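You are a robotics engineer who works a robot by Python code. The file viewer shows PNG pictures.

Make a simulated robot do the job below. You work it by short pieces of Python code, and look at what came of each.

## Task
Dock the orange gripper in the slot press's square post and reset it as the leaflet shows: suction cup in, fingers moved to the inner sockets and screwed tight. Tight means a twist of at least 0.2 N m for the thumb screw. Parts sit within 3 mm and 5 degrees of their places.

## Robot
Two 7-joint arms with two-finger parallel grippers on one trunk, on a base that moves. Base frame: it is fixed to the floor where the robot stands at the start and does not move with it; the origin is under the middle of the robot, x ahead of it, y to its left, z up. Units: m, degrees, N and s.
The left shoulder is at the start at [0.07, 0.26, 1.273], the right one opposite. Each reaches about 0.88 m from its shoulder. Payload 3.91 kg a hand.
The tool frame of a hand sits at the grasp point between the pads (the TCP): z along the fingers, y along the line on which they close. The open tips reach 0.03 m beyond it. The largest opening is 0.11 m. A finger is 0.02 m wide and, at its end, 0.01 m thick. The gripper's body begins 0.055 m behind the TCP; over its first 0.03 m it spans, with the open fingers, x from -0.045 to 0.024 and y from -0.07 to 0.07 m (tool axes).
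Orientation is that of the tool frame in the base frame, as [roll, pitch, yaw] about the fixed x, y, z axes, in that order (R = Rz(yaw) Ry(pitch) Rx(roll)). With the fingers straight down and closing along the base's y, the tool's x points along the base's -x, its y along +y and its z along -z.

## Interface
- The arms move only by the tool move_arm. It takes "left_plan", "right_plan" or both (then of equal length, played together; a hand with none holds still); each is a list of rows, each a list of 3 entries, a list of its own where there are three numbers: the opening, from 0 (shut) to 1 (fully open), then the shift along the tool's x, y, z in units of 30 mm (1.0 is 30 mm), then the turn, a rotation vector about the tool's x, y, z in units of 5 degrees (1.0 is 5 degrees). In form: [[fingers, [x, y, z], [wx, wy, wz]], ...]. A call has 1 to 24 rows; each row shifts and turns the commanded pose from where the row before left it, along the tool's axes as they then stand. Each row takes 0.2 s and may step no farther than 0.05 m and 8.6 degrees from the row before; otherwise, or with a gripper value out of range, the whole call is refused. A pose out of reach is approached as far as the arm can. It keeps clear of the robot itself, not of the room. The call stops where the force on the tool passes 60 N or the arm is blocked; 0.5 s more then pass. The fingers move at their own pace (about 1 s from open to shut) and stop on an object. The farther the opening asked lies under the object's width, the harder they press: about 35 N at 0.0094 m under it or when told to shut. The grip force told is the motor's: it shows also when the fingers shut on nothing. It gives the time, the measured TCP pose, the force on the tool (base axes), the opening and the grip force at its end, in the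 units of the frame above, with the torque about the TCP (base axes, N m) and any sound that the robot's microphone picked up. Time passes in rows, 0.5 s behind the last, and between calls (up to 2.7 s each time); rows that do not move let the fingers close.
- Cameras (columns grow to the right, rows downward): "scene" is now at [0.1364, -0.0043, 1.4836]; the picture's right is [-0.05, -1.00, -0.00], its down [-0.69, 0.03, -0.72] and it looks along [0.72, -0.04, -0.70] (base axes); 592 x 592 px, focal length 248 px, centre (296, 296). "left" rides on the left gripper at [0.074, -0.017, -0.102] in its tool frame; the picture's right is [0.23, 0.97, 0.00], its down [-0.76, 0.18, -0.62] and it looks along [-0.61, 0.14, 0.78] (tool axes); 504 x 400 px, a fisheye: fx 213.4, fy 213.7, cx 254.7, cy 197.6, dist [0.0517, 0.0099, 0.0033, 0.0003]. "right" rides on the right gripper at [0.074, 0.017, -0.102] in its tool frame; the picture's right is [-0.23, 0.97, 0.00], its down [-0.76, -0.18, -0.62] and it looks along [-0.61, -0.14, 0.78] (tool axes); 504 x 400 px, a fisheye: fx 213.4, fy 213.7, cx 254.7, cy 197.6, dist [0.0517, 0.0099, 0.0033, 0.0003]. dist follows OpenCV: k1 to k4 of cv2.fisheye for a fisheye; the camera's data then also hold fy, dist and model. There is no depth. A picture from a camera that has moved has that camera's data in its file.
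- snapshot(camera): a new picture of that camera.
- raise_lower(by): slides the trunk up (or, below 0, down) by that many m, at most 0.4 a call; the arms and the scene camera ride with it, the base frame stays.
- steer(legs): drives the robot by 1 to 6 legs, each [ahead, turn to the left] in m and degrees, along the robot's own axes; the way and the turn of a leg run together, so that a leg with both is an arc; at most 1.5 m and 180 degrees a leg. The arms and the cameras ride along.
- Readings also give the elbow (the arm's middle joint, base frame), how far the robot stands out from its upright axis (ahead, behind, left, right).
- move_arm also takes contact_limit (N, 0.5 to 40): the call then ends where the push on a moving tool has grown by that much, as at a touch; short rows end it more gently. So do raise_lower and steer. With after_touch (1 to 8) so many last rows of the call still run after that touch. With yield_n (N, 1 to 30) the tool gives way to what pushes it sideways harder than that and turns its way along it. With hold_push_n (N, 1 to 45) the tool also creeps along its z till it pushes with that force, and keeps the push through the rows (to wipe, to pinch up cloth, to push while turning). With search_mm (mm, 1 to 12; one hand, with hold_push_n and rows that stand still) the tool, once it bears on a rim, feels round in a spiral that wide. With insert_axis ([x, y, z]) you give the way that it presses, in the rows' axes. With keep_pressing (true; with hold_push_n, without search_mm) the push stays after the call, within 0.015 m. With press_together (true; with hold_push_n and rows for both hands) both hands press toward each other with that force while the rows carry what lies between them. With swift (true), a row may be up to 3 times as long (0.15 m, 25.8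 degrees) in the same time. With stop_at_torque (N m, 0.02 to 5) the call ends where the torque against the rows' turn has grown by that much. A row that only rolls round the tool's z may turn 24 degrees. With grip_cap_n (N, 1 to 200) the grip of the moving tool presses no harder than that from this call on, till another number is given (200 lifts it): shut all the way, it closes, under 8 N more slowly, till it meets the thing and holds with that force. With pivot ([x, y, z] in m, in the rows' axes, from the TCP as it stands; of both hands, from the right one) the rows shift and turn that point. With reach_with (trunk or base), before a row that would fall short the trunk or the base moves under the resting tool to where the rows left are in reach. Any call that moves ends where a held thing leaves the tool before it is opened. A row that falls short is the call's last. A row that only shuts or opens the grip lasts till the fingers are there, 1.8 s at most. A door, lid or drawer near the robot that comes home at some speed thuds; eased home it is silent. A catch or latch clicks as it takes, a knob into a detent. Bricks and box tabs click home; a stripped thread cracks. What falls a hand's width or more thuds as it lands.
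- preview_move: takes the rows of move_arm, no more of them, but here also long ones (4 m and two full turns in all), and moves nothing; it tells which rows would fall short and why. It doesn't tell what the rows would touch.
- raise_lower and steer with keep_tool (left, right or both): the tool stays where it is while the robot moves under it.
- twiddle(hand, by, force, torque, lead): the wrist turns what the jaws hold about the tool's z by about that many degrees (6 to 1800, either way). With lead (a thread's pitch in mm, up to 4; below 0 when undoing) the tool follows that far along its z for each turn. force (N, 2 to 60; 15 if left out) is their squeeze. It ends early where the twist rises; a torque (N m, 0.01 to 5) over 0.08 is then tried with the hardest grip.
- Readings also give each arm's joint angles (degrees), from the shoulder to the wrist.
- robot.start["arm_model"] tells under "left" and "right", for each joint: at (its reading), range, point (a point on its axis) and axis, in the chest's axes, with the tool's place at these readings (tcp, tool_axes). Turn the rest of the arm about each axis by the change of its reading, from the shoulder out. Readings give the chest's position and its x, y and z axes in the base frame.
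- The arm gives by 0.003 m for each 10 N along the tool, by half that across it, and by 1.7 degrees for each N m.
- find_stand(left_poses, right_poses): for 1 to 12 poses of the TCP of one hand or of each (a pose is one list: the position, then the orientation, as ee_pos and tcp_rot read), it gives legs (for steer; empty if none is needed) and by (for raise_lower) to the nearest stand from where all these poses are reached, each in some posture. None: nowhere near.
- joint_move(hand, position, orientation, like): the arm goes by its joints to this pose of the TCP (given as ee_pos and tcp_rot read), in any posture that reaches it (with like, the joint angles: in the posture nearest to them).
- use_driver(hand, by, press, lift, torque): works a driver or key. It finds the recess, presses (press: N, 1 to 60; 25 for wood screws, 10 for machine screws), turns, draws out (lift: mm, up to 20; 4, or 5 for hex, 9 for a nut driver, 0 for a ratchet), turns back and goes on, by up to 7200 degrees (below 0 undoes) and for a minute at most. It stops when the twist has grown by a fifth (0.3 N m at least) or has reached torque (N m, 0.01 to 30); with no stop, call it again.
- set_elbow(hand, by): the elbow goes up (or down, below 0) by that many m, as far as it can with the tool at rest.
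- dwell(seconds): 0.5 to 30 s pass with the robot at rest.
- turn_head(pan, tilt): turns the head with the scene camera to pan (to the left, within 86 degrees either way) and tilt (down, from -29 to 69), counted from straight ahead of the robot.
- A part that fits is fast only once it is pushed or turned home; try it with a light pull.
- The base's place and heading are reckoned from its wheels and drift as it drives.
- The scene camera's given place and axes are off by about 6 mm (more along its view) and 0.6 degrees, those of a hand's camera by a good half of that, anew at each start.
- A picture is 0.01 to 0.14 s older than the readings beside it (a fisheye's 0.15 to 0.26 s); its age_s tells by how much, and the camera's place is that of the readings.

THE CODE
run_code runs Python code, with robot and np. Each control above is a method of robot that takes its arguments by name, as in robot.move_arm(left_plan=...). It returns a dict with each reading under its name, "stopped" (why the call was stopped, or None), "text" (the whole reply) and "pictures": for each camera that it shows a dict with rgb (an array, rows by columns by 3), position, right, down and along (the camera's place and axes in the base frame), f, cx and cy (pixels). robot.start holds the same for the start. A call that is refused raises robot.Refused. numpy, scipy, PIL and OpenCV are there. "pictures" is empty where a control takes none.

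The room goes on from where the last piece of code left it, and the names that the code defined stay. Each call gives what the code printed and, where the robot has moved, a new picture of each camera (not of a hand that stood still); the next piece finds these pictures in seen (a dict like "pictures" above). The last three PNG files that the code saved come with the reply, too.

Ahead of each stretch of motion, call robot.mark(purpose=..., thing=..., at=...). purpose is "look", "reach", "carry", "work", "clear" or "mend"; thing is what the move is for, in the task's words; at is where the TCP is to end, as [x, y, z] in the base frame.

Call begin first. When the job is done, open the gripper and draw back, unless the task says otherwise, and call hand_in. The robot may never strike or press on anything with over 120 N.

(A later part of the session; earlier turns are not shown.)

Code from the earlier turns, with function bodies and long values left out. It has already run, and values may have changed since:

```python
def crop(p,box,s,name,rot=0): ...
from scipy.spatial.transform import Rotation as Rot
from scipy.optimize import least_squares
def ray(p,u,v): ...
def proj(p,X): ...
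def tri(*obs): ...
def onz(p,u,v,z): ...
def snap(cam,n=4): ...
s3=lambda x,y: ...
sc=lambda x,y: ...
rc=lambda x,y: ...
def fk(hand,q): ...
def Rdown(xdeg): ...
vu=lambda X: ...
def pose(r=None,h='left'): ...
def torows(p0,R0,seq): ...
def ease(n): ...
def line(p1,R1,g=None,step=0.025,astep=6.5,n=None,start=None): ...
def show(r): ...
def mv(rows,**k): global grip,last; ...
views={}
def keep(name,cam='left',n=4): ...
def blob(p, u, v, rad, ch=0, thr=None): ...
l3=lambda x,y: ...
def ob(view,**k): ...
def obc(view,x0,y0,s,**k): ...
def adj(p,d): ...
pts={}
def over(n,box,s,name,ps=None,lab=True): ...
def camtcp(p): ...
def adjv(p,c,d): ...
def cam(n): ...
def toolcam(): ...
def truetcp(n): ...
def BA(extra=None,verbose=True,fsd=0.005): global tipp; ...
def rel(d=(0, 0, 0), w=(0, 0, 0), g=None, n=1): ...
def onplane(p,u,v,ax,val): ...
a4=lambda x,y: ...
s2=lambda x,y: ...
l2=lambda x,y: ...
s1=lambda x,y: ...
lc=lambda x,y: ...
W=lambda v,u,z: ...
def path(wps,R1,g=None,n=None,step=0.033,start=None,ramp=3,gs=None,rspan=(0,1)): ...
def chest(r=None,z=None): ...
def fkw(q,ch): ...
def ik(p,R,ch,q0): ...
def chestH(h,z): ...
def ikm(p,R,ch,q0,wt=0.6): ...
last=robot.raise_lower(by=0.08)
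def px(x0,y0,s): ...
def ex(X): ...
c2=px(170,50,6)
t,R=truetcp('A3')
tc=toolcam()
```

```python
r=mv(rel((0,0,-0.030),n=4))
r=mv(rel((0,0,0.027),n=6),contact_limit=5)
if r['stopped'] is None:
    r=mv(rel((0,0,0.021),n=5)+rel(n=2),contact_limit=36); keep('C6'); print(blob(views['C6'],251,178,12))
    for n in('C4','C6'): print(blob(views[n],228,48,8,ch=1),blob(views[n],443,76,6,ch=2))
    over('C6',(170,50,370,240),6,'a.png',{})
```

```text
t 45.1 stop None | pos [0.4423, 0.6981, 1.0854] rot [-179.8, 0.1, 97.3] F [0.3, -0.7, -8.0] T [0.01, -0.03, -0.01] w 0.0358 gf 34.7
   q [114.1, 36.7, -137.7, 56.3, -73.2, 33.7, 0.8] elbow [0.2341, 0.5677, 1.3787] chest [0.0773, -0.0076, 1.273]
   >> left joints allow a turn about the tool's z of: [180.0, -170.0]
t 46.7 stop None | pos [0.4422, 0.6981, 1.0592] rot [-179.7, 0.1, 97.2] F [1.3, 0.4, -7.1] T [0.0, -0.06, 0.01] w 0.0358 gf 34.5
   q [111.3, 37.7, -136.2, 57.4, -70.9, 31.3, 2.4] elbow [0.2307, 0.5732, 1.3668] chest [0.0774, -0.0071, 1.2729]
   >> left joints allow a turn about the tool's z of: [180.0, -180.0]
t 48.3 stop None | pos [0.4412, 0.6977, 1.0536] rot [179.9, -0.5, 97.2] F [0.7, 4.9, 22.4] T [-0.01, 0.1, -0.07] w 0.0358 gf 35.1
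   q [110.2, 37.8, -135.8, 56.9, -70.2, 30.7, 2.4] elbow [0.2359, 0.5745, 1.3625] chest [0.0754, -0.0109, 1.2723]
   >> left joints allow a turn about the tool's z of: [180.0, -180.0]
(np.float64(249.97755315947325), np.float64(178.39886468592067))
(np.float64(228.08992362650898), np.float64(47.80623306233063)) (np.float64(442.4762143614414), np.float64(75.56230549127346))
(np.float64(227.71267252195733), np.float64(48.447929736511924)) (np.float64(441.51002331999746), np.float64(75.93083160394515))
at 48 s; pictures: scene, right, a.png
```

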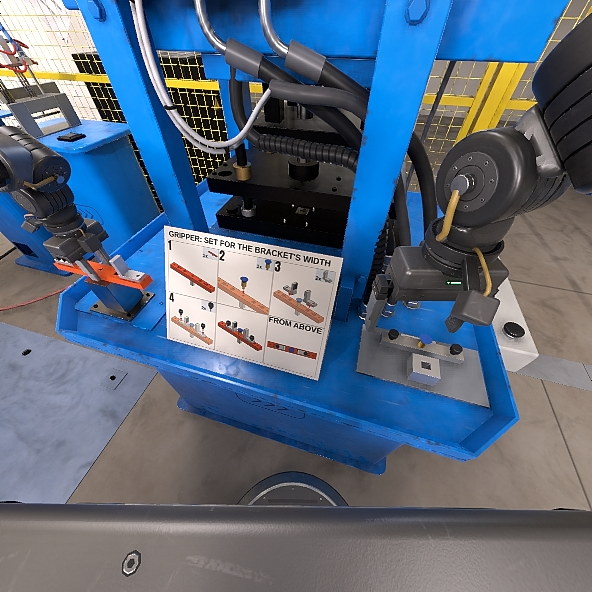

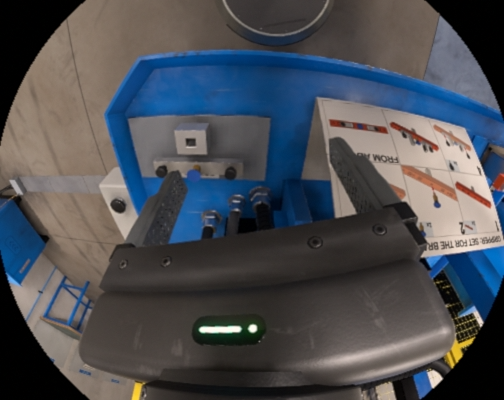

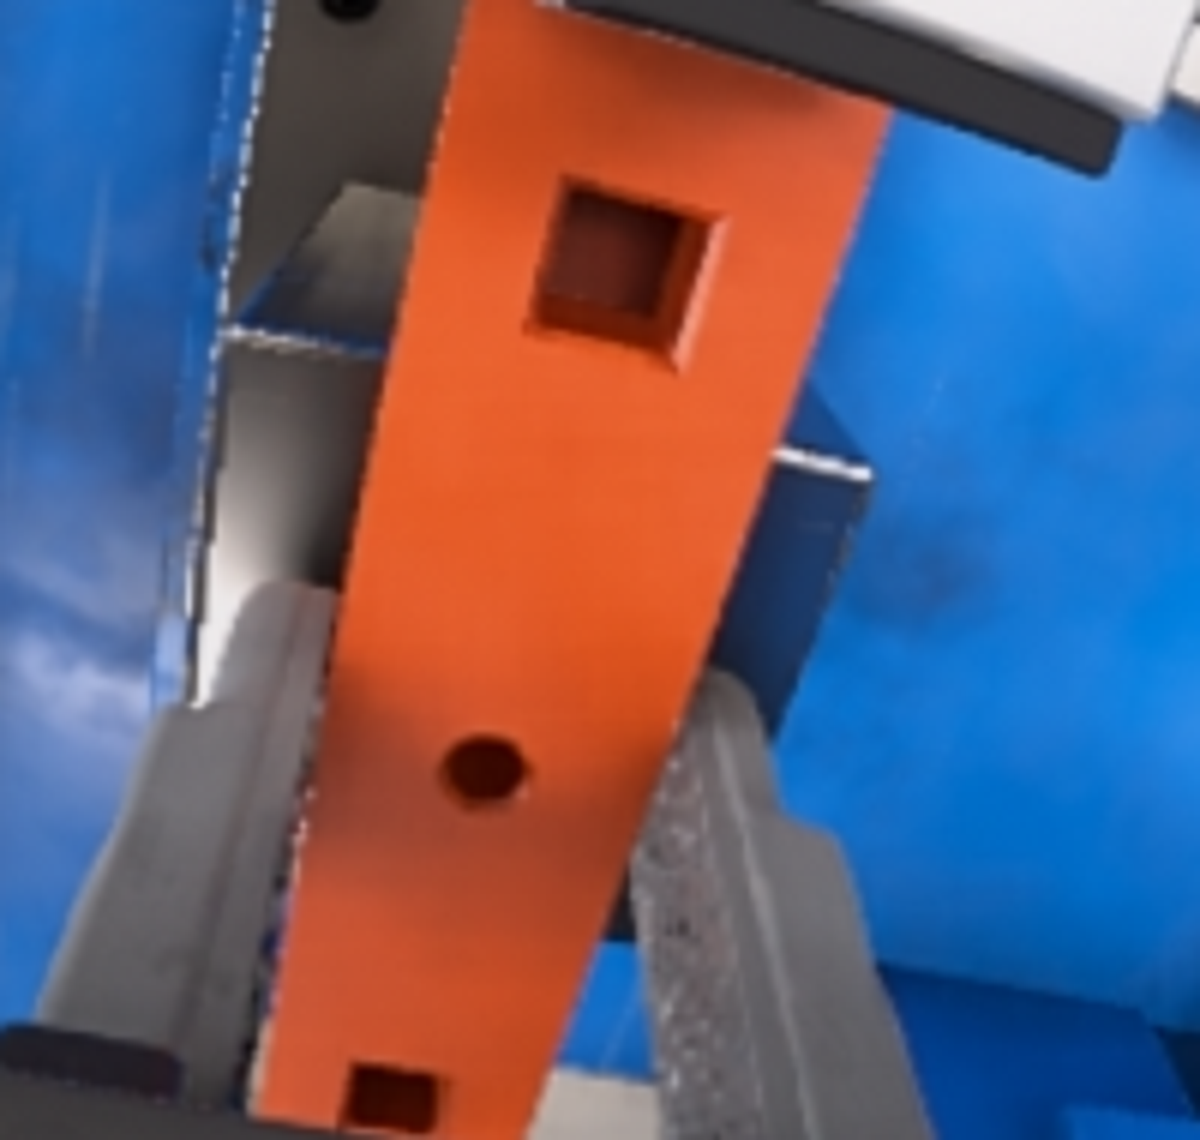

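```python
r=mv(rel((0,0,-0.0168),n=4)+rel(n=3)); keep('C7')
for n in('C4','C5','C6','C7'): print(blob(views[n],228,48,8,ch=1),blob(views[n],443,76,6,ch=2),camtcp(views[n])[0])
over('C7',(170,50,370,240),6,'a.png',{})
```

```text
t 49.8 stop None | pos [0.4408, 0.6979, 1.0538] rot [-179.8, 0.1, 97.3] F [0.6, -1.7, -7.0] T [-0.02, -0.05, 0.03] w 0.0358 gf 35.0
   q [110.7, 38.0, -135.6, 57.3, -70.8, 30.9, 2.3] elbow [0.2312, 0.5737, 1.3622] chest [0.0787, -0.0067, 1.2729]
   >> left joints allow a turn about the tool's z of: [180.0, -180.0]
(np.float64(228.08992362650898), np.float64(47.80623306233063)) (np.float64(442.4762143614414), np.float64(75.56230549127346)) [0.443  0.6968 1.0538]
(np.float64(228.54220883276713), np.float64(47.8253317095058)) (np.float64(442.06282208588954), np.float64(75.42233128834356)) [0.4431 0.6997 1.0559]
(np.float64(227.71267252195733), np.float64(48.447929736511924)) (np.float64(441.51002331999746), np.float64(75.93083160394515)) [0.4444 0.6971 1.0538]
(np.float64(228.3607188703466), np.float64(47.74518613607189)) (np.float64(442.8815205472299), np.float64(75.45887943188346)) [0.4441 0.6982 1.0546]
at 50 s; pictures: scene, a.png
```

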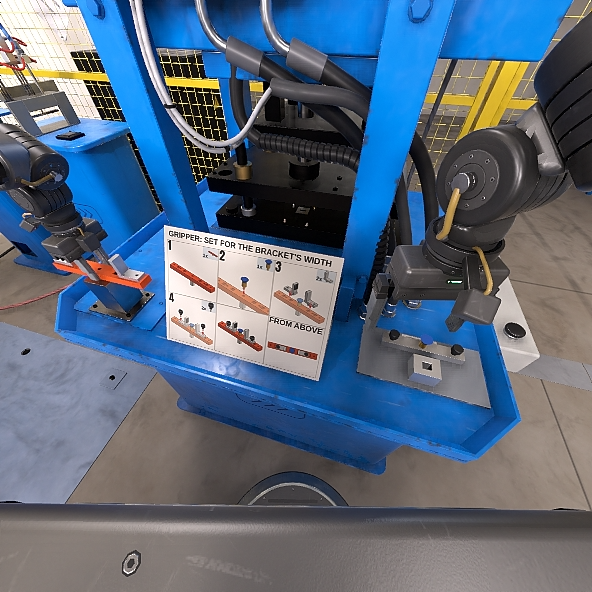

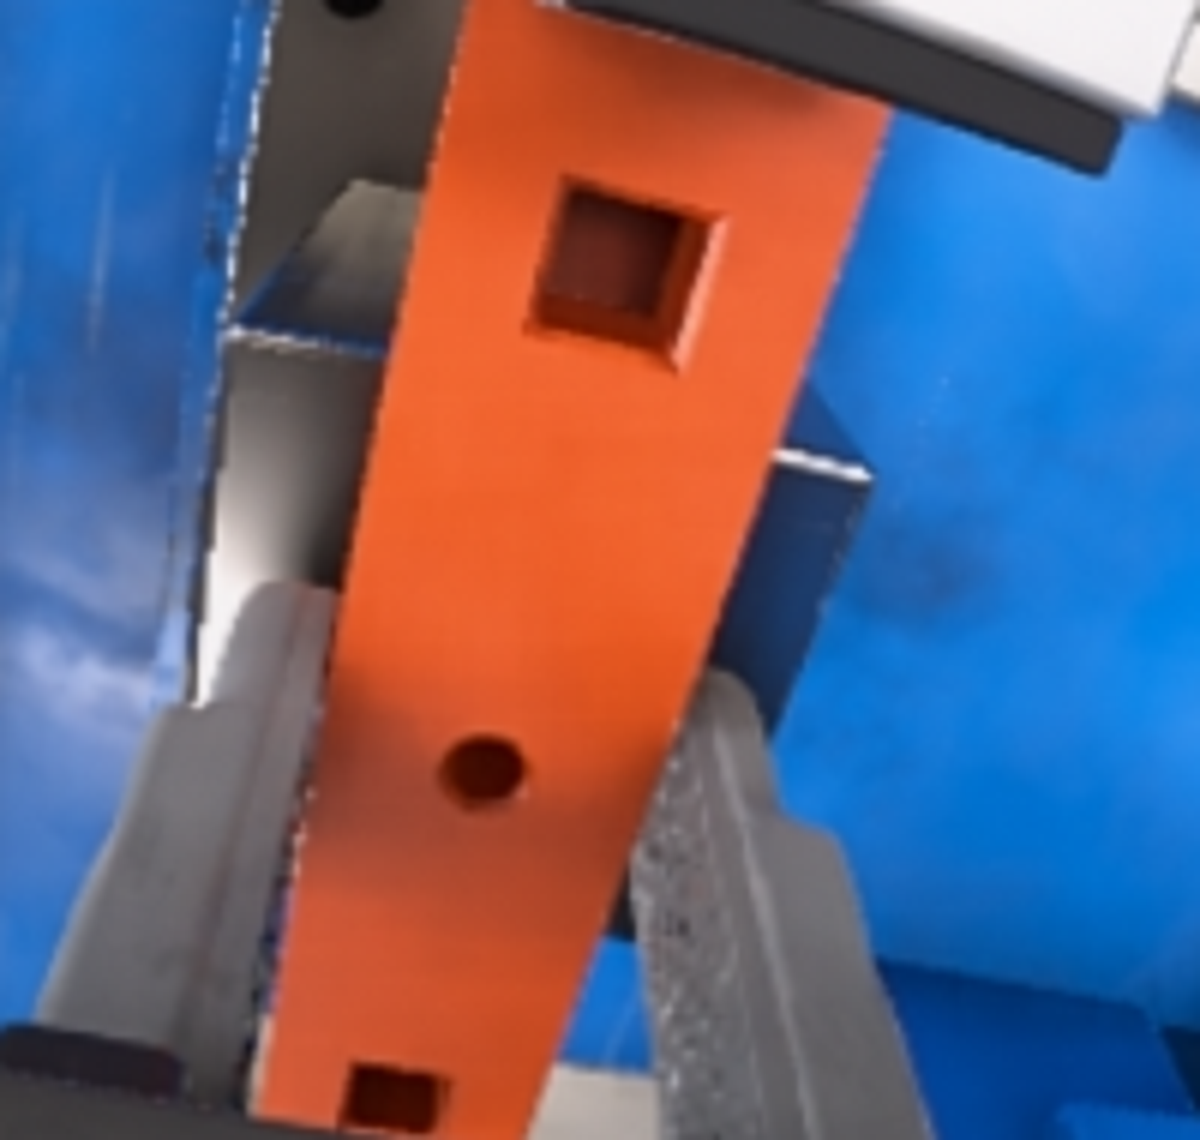

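```python
r=mv(rel((0,0,0.0055),n=2))
robot.mark(purpose="clear",thing="orange gripper",at=[0.435,0.697,1.11])
r=mv(rel(g=0.46))
r=mv(rel((0,0,-0.012),g=0.46)+rel((0,0,-0.018),g=0.46)+rel((0,-0.004,-0.018),g=0.46)+rel((0,-0.006,-0.010),g=0.46))
keep('D1');keep('SD1','scene')
print('sleeve',vu(tri((cam('SB3'),267,15),(cam('SB4'),270.5,89))[0]),'tie',vu(tri((cam('SB3'),145,21),(cam('SD1'),169,105))[0]),'low',vu(tri((cam('SB3'),216,88),(cam('SD1'),226,150))[0]))
for q in [(228,295),(245,282),(262,263)]: print('hose',vu(onz(cam('SA1'),*q,0.897)))
print({k:vu(pts[k]) for k in('cup','sR')})
over('D1',(170,0,400,240),5,'a.png',{})
```

```text
t 50.4 stop None | pos [0.4429, 0.6969, 1.0544] rot [180.0, -0.4, 97.2] F [0.7, -1.1, 0.2] T [0.22, -0.12, 0.01] w 0.0358 gf 34.4
   q [110.5, 38.1, -135.4, 57.6, -70.6, 30.2, 2.6] elbow [0.2325, 0.5745, 1.3605] chest [0.077, -0.0088, 1.2724]
   >> left joints allow a turn about the tool's z of: [180.0, -180.0]
t 52.8 stop None | pos [0.4411, 0.6972, 1.0528] rot [-180.0, -0.3, 97.3] F [-1.2, -0.2, 0.1] T [0.03, -0.01, -0.02] w 0.0506 gf 0.0
   q [110.5, 38.3, -135.3, 57.7, -70.6, 30.1, 2.6] elbow [0.2315, 0.5733, 1.3602] chest [0.0768, -0.0087, 1.2723]
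   >> left joints allow a turn about the tool's z of: [180.0, -180.0]
t 54.1 stop None | pos [0.4301, 0.6956, 1.106] rot [179.9, -0.3, 97.2] F [-0.6, 0.2, -0.2] T [0.02, 0.03, 0.02] w 0.0506 gf 0.0
   q [116.9, 38.7, -135.9, 59.1, -76.2, 31.7, 0.2] elbow [0.2169, 0.5714, 1.3946] chest [0.0765, -0.0084, 1.2723]
   >> left joints allow a turn about the tool's z of: [170.0, -170.0]
sleeve [0.6931 0.1814 1.4032] tie [0.5767 0.293  1.397 ] low [0.6128 0.2361 1.3333]
hose [ 0.6811 -0.072   0.897 ]
hose [ 0.7135 -0.1269  0.897 ]
hose [ 0.7759 -0.1952  0.897 ]
{'cup': array([ 0.6128, -0.2148,  0.9496]), 'sR': array([ 0.6128, -0.2883,  0.9443])}
at 54 s; pictures: scene, left, a.png
```

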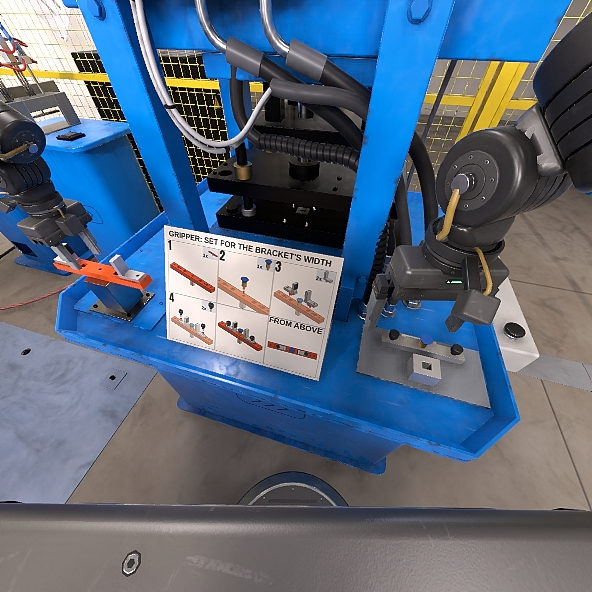

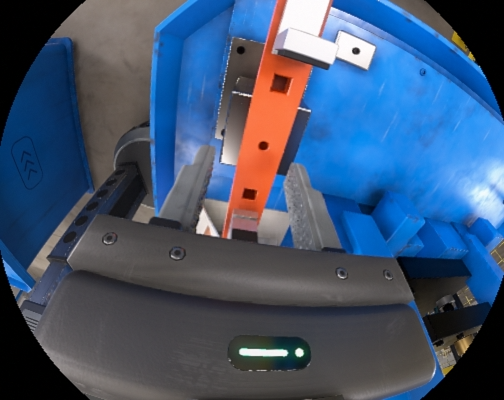

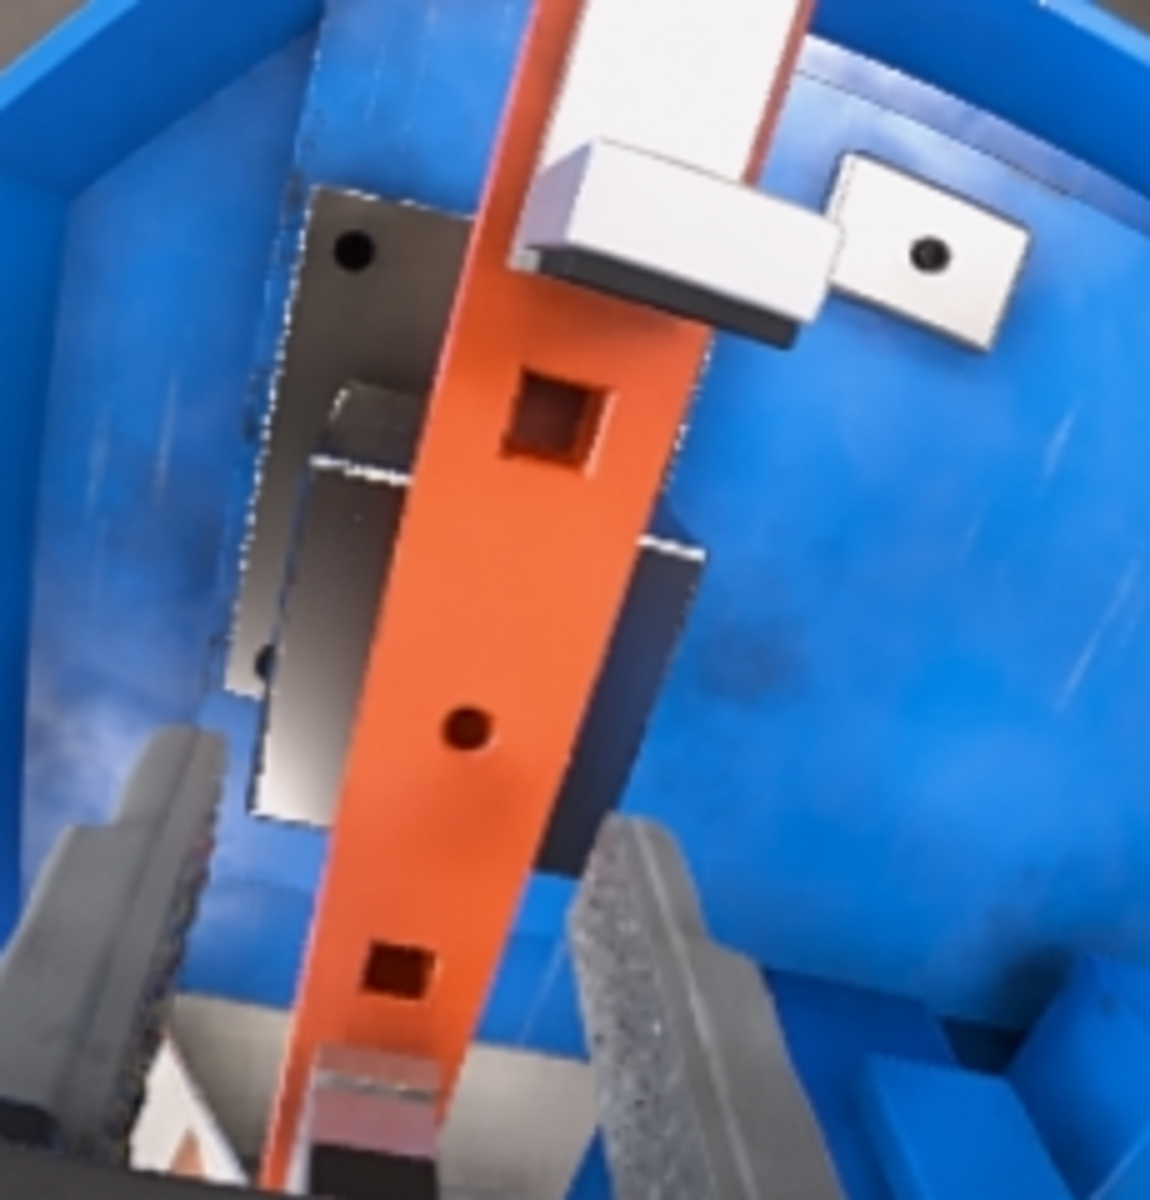

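```python
obc('D1',170,0,5,pNL=(309,457),pFL=(706,551),pNR=(250,818),bNL=(354,250),tab=(930,255))
ob('D1',sc1=blob(views['D1'],422,72,6,ch=2))
def C(x,y,z):
    c,Rc=chest(); w=Rc@np.array([x,y,0])+c; w[2]=z; return w
hd=lambda: np.degrees(np.arctan2(last['chest axes'][0][1],last['chest axes'][0][0]))
for c in [(0.33,0.04,1.10),(0.35,0.02,1.10),(0.38,0.02,1.10),(0.35,0.02,1.06),(0.38,0.0,1.08)]:
    q,e=ik(C(*c),Rdown(97),chest(),np.array([120,10,-95,130,-69,25,116.])); E=fk('left',q)[0][3]; print(c,q.round(0),round(e,1),np.hypot(*E[:2]).round(3),(E[2]+1.273).round(3))
robot.mark(purpose="reach",thing="suction cup",at=[0.6375,-0.123,0.965])
rows=path([W(0.47,0.60,1.125),W(0.41,0.45,1.12),C(0.36,0.02,1.09)],Rdown(97),g=0.42,step=0.034)
pv=robot.preview_move(left_plan=rows)['text']; print(pv)
if pv.startswith('every'):
    r=mv(rows); e=np.array(r['left_elbow']); print('elbow',vu(e),np.hypot(e[0]-0.078,e[1]+0.01))
```

```text
(0.33, 0.04, 1.1) [ 123.    2. -105.  132.  -58.   16.  114.] 0.0 0.461 1.476
(0.35, 0.02, 1.1) [ 123.    0. -106.  126.  -59.   18.  110.] 0.0 0.457 1.47
(0.38, 0.02, 1.1) [ 122.    1. -108.  121.  -59.   19.  104.] 0.0 0.463 1.466
(0.35, 0.02, 1.06) [ 117.   -1. -108.  126.  -60.   12.  110.] 0.0 0.468 1.435
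(0.38, 0.0, 1.08) [ 119.   -2. -108.  118.  -60.   17.  104.] 0.0 0.459 1.447
len 0.592 rows 20 max step 0.0348
every row is in reach
t 58.8 stop None | pos [0.4009, 0.1523, 1.0931] rot [-179.8, 0.1, 96.9] F [-0.5, -0.5, -0.1] T [0.01, 0.01, 0.05] w 0.0456 gf 0.1
   q [119.4, 1.3, -104.5, 124.3, -62.0, 17.0, 107.2] elbow [0.3556, 0.3671, 1.4542] chest [0.0771, -0.0083, 1.2721]
   >> left joints allow a turn about the tool's z of: [280.0, -60.0]
elbow [0.4054 0.3112 1.4542] 0.4682586571543552
at 59 s; pictures: scene, left
```

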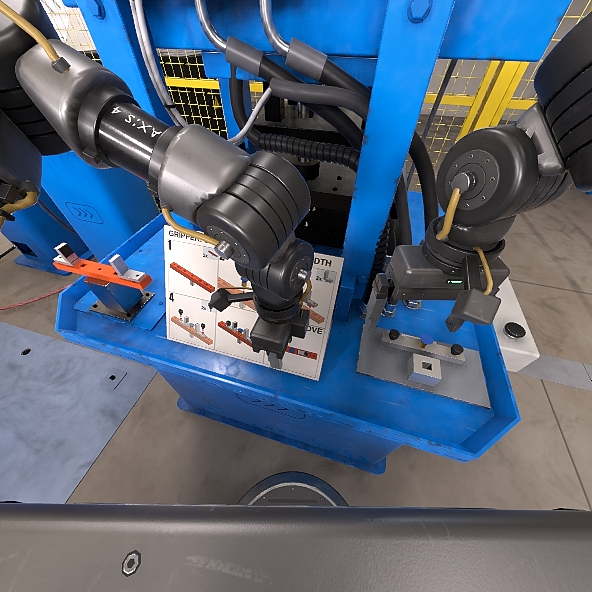

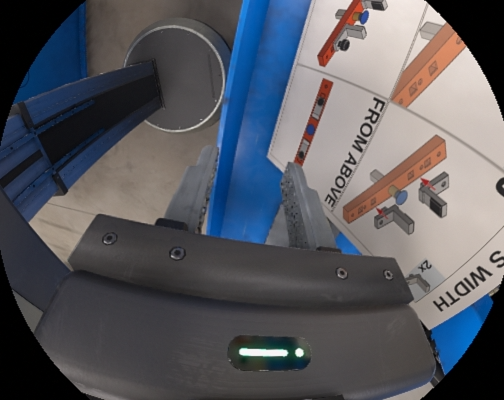

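```python
keep('D2')
r=mv(path([C(0.375,0.005,1.045)],Rdown(104),n=3,ramp=1)); e=np.array(r['left_elbow']); print('elbow',vu(e),np.hypot(e[0]-0.078,e[1]+0.01))
if e[2]<1.43 and r['stopped'] is None:
    last=robot.steer(legs=[[0,-39]]); show(last); keep('E0'); keep('SE0','scene')
    rows=path([W(0.6128,-0.2148,1.005)],Rdown(98.4),step=0.03)
    print(robot.preview_move(left_plan=rows)['text'])
    over('SE0',(200,260,380,400),7,'a.png',{k:pts[k] for k in('cup','sR','matLn','matLf','bkLn')})
    crop(views['D2'],(330,0,480,240),5,'b.png',90)
```

```text
len 0.053 rows 3 max step 0.0264
t 59.9 stop None | pos [0.4199, 0.1402, 1.0442] rot [-179.9, -0.1, 104.2] F [0.0, 0.6, -0.2] T [-0.01, 0.01, 0.0] w 0.0456 gf 0.1
   q [113.1, -2.3, -108.5, 118.9, -62.3, 11.3, 111.4] elbow [0.3799, 0.3523, 1.4124] chest [0.0769, -0.0084, 1.2721]
   >> left joints allow a turn about the tool's z of: [290.0, -60.0]
elbow [0.4273 0.293  1.4124] 0.47159824003064305
t 62.5 stop None | pos [0.4397, -0.1015, 1.0448] rot [179.8, -0.1, 66.2] F [1.0, 0.3, 0.6] T [-0.01, 0.0, -0.02] w 0.0456 gf 0.0
   q [113.0, -2.3, -108.4, 118.9, -62.3, 11.2, 111.4] elbow [0.5376, 0.0921, 1.4116] chest [0.0785, -0.0092, 1.2729]
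len 0.203 rows 9 max step 0.0338
every row is in reach
at 62 s; pictures: scene, right, left, a.png, b.png
```

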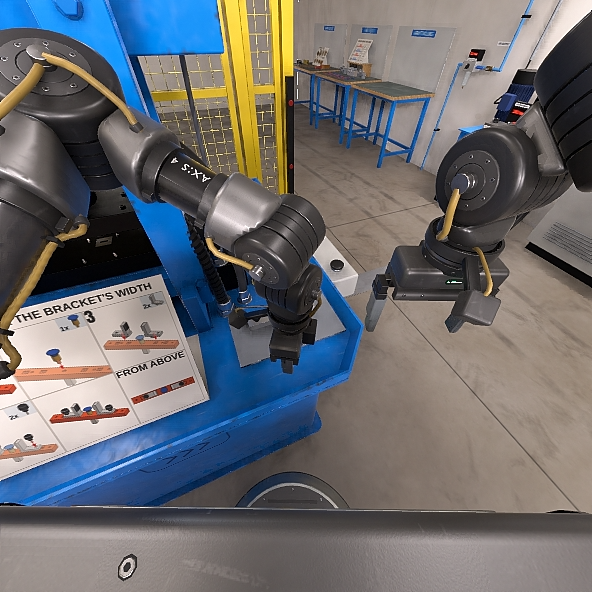

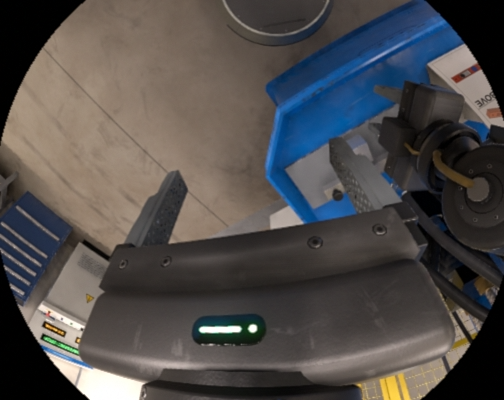

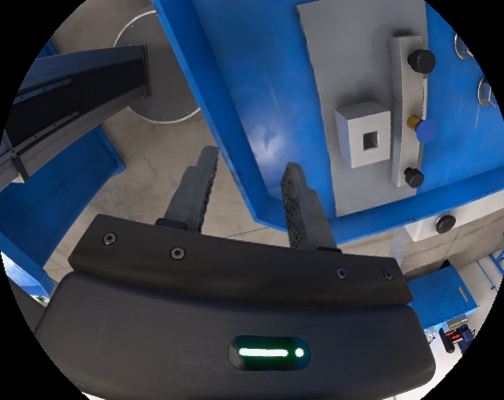

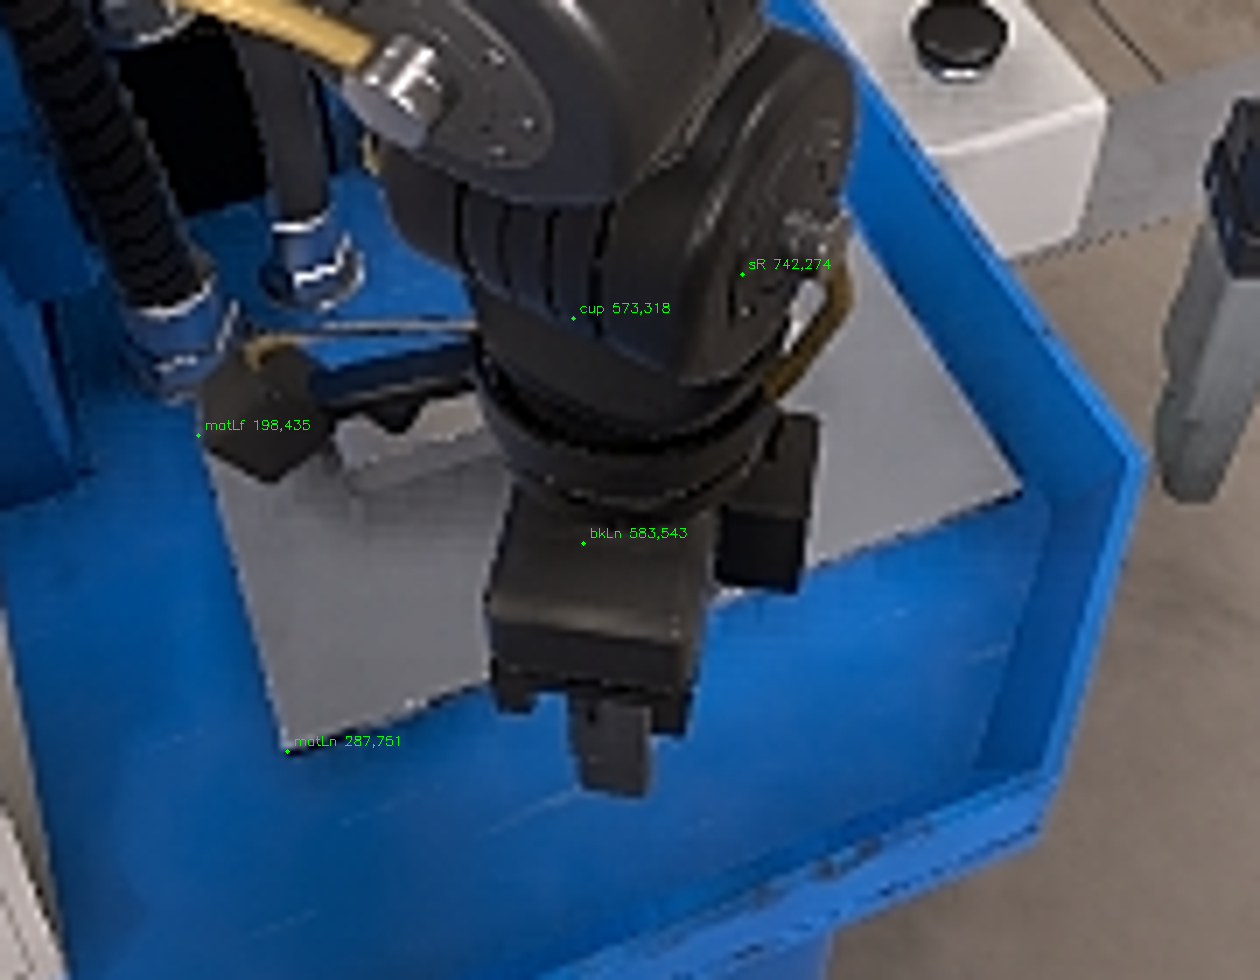

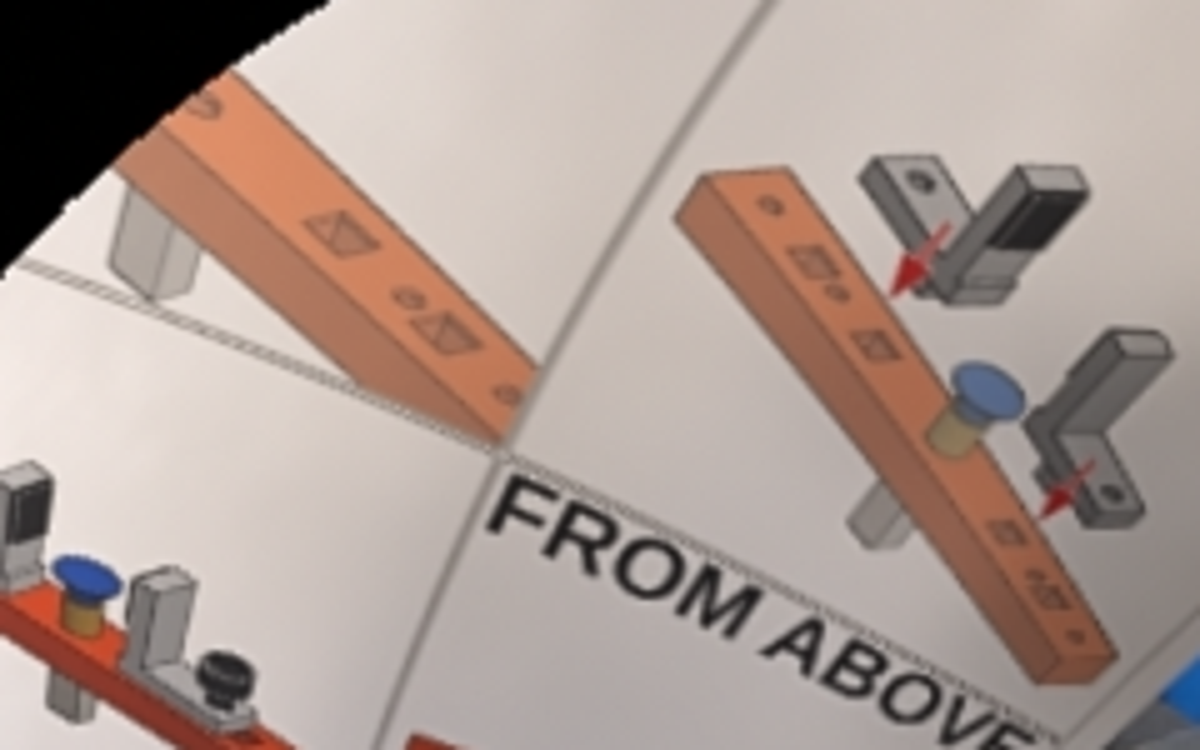

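```python
r=mv(rows); keep('E1'); keep('SE1','scene'); print(vu(r['left_elbow']))
kit=lambda:{k:pts[k] for k in('cup','sR','sL','matLn','matLf','bkLn','bkRn','bkLf','bkRf','rkLn','rkRn','rkRf','labR') if k in pts}
over('E0',(290,0,470,220),6,'a.png',kit()); over('E1',(160,50,330,240),6,'b.png',kit()); crop(views['B3'],(35,30,125,80),12,'c.png',-80)
```

```text
t 64.7 stop None | pos [0.6369, -0.1231, 1.0034] rot [-179.7, -0.3, 98.3] F [-0.5, -0.4, 0.1] T [0.02, 0.04, -0.01] w 0.0456 gf 0.1
   q [104.7, -2.2, -120.3, 75.6, -63.5, 22.0, 102.2] elbow [0.5552, 0.092, 1.35] chest [0.0783, -0.0091, 1.2717]
   >> left joints allow a turn about the tool's z of: [290.0, -80.0]
[0.5627 0.0099 1.35  ]
at 65 s; pictures: scene, left, a.png, b.png, c.png
```

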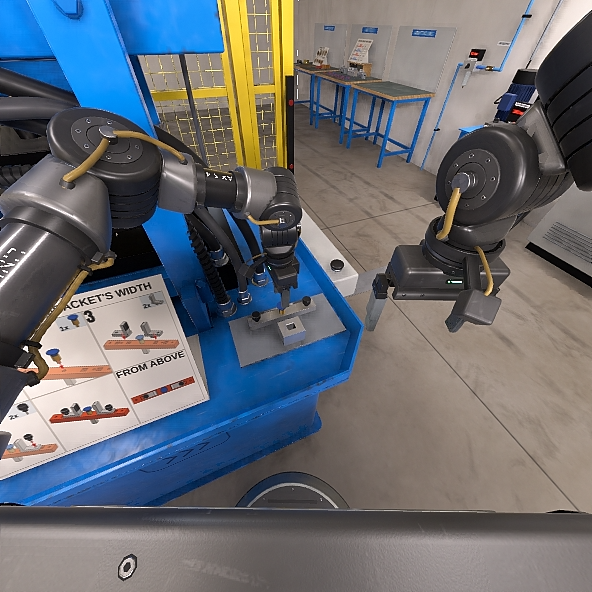

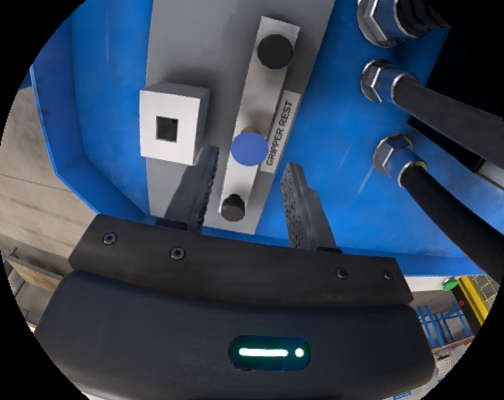

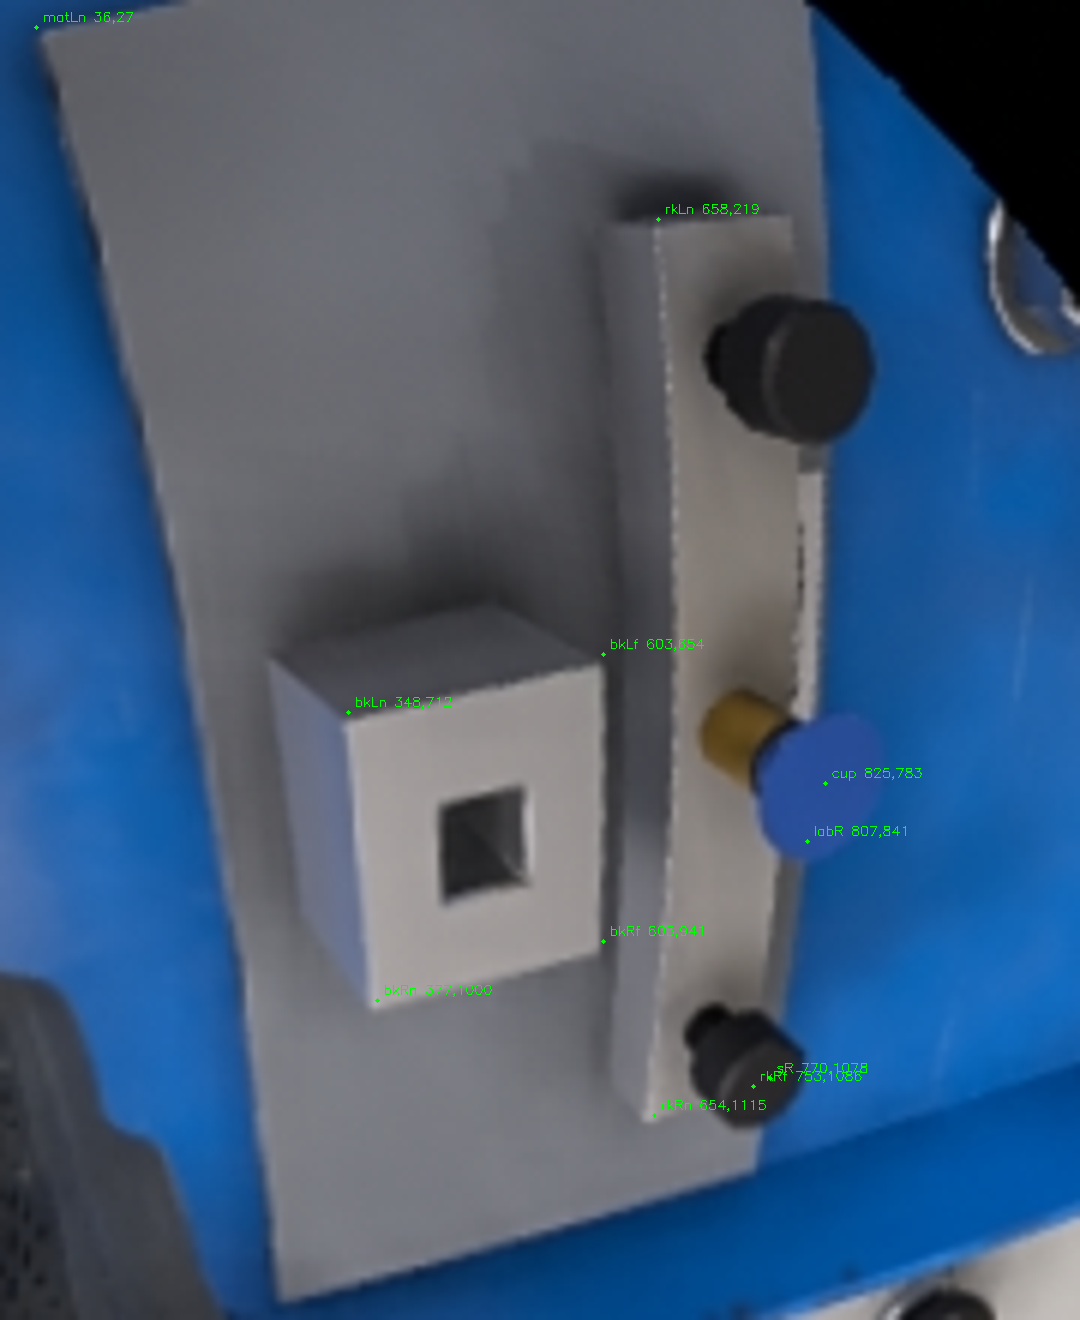

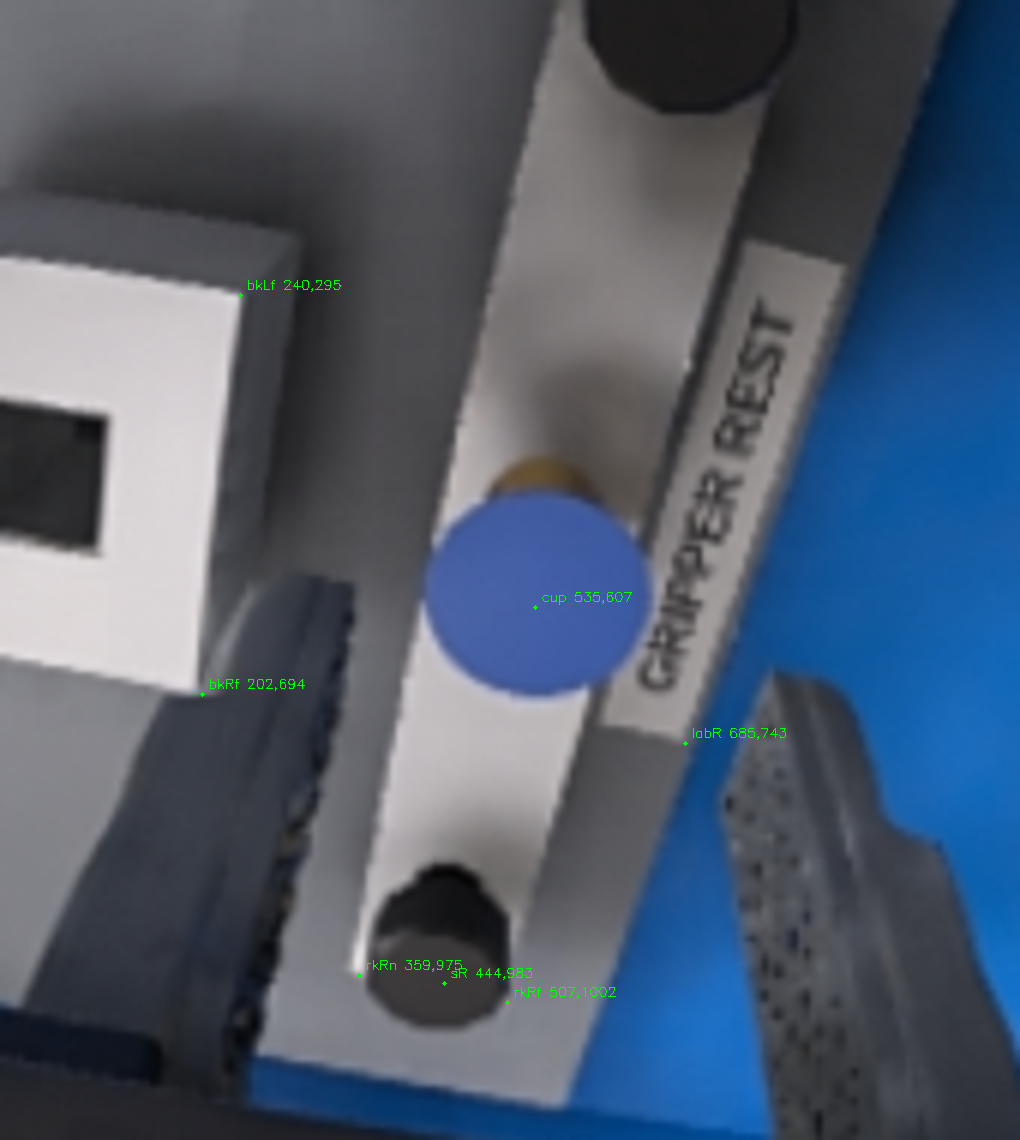

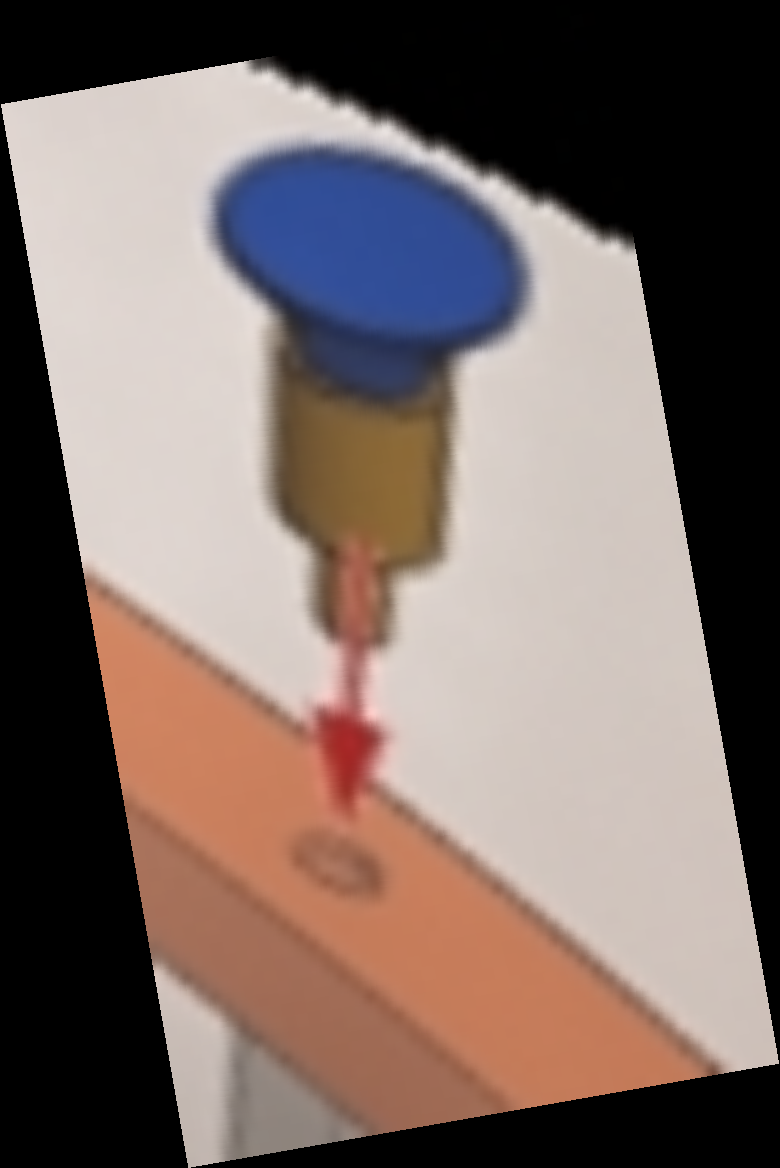

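```python
obc('E0',290,0,6,matLn=(42,36),rkLn=(656,223),bkLn=(347,721),bkLf=(603,662),bkRn=(375,1009),bkRf=(604,948),rkRn=(651,1122),cup=(820,785),sL=(820,373),sR=(761,1088))
obc('E1',160,50,6,bkLf=(243,292),bkRf=(201,695),labR=(683,743),rkRn=(355,971),cup=(538,596),sR=(437,979))
BA(ex,verbose=['cup','sR','sL','rkRn','rkLn','bkLf','p'])
t,R=truetcp('E1'); print(t,Rot.from_matrix(R).as_euler('xyz',degrees=True),R.T@(pts['cup']-t))
def circfit(p,uvs,z):
    X=np.array([onz(p,u,v,z) for u,v in uvs])[:,:2]
    s=least_squares(lambda c:np.hypot(*(X-c[:2]).T)-c[2],[*X.mean(0),0.01]); return s.x,np.abs(s.fun).max()
e1=px(160,50,6); e0=px(290,0,6)
print(circfit(cam('E1'),[e1(*q) for q in [(424,590),(540,490),(653,595),(540,699)]],pts['cup'][2]))
print(circfit(cam('E0'),[e0(*q) for q in [(757,800),(835,711),(883,765),(805,860)]],pts['cup'][2]))
```

```text
cost 196.07137062332157 226 tip [-0.2517  0.7261 -0.8718]
left [ 2.7 -1.6  3.8 -5.8  3.8  1.3 -0.5] [0.3 1.1 1.6 1.9 1.9 1.8 2.7]
scene [  7.3   1.5  -4.8  -1.6  -2.  -12.4   3. ] [2.  2.2 4.4 3.1 3.  1.9 7.2]
  res A1 rkRn [-0.2 -1.4]
  res A1 sR [ 0.3 -0.9]
bkLf [ 0.5889 -0.0987  0.9413] [0.4 0.4 1.9]
cup [ 0.638  -0.1225  0.9483] [0.5 0.5 1.9]
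p [0.4434 0.6981 1.0191] [0.4 0.5 1.9]
rkLn [ 0.6097 -0.0252  0.919 ] [0.6 0.6 2. ]
rkRn [ 0.6371 -0.222   0.9205] [0.6 0.7 2.1]
sL [ 0.6268 -0.048   0.9441] [0.9 0.6 2.1]
sR [ 0.6479 -0.1961  0.9447] [0.6 0.6 2. ]
[ 0.6399 -0.1221  1.0046] [-179.6615   -0.3086   98.477 ] [-0.0004 -0.0016  0.0563]
(array([ 0.6381, -0.1228,  0.0153]), np.float64(9.909015495998541e-05))
(array([ 0.6382, -0.1228,  0.0153]), np.float64(3.9446485418386315e-05))
at 65 s; pictures: none, as the robot has not moved
```

```python
st=truetcp('E1'); tg=np.array([0.6381,-0.1227,0.9595])
robot.mark(purpose="reach",thing="suction cup",at=tg.tolist())
r=mv(line(tg,Rdown(98.4),g=0.38,n=4,start=st)); keep('E2')
def bluefit(p,z,guess,rad=0.015,tool=True,name=None):
    # fit the cup's rim by the strongest colour step along radial lines (tool frame)
    from scipy.ndimage import map_coordinates
    tc=toolcam(); im=p['rgb'].astype(float); c=np.array(guess,float)
    for it in range(2):
        E=[]
        for a in np.linspace(0,2*np.pi,48,endpoint=False):
            rs=np.linspace(rad-0.003,rad+0.003,41); X=np.c_[c[0]+rs*np.cos(a),c[1]+rs*np.sin(a),z+0*rs]; uv=proj(tc,X)
            pr=np.stack([map_coordinates(im[:,:,k],[uv[:,1],uv[:,0]],order=3) for k in range(3)],1); g=np.linalg.norm(np.gradient(pr,axis=0),axis=1)
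            E.append(X[g.argmax(),:2])
        E=np.array(E); s=least_squares(lambda q:np.hypot(*(E-q[:2]).T)-q[2],[*c,rad],loss='cauchy',f_scale=0.0002); c=s.x[:2]
    return s.x,np.median(np.abs(s.fun))
f=bluefit(views['E2'],0.0112,(0,0)); print(f)
over('E2',(190,120,320,240),8,'a.png',kit())
if np.hypot(*f[0][:2])<0.0012:
    r=mv(rel(g=0)+rel(g=0,n=2)); keep('E3'); print(bluefit(views['E3'],0.0112,(0,0))); over('E3',(190,120,320,240),8,'b.png',{})
```

```text
t 66.0 stop None | pos [0.6367, -0.1232, 0.9593] rot [179.9, -0.1, 98.3] F [-0.3, 0.2, -0.4] T [-0.03, -0.03, 0.0] w 0.0418 gf 0.1
   q [99.8, -2.8, -121.6, 73.8, -61.5, 17.9, 101.7] elbow [0.5638, 0.0855, 1.32] chest [0.0781, -0.009, 1.2717]
   >> left joints allow a turn about the tool's z of: [290.0, -80.0]
(array([ 0.0003, -0.0012,  0.0154]), np.float64(0.00017114694695594037))
at 66 s; pictures: scene, left, a.png
```

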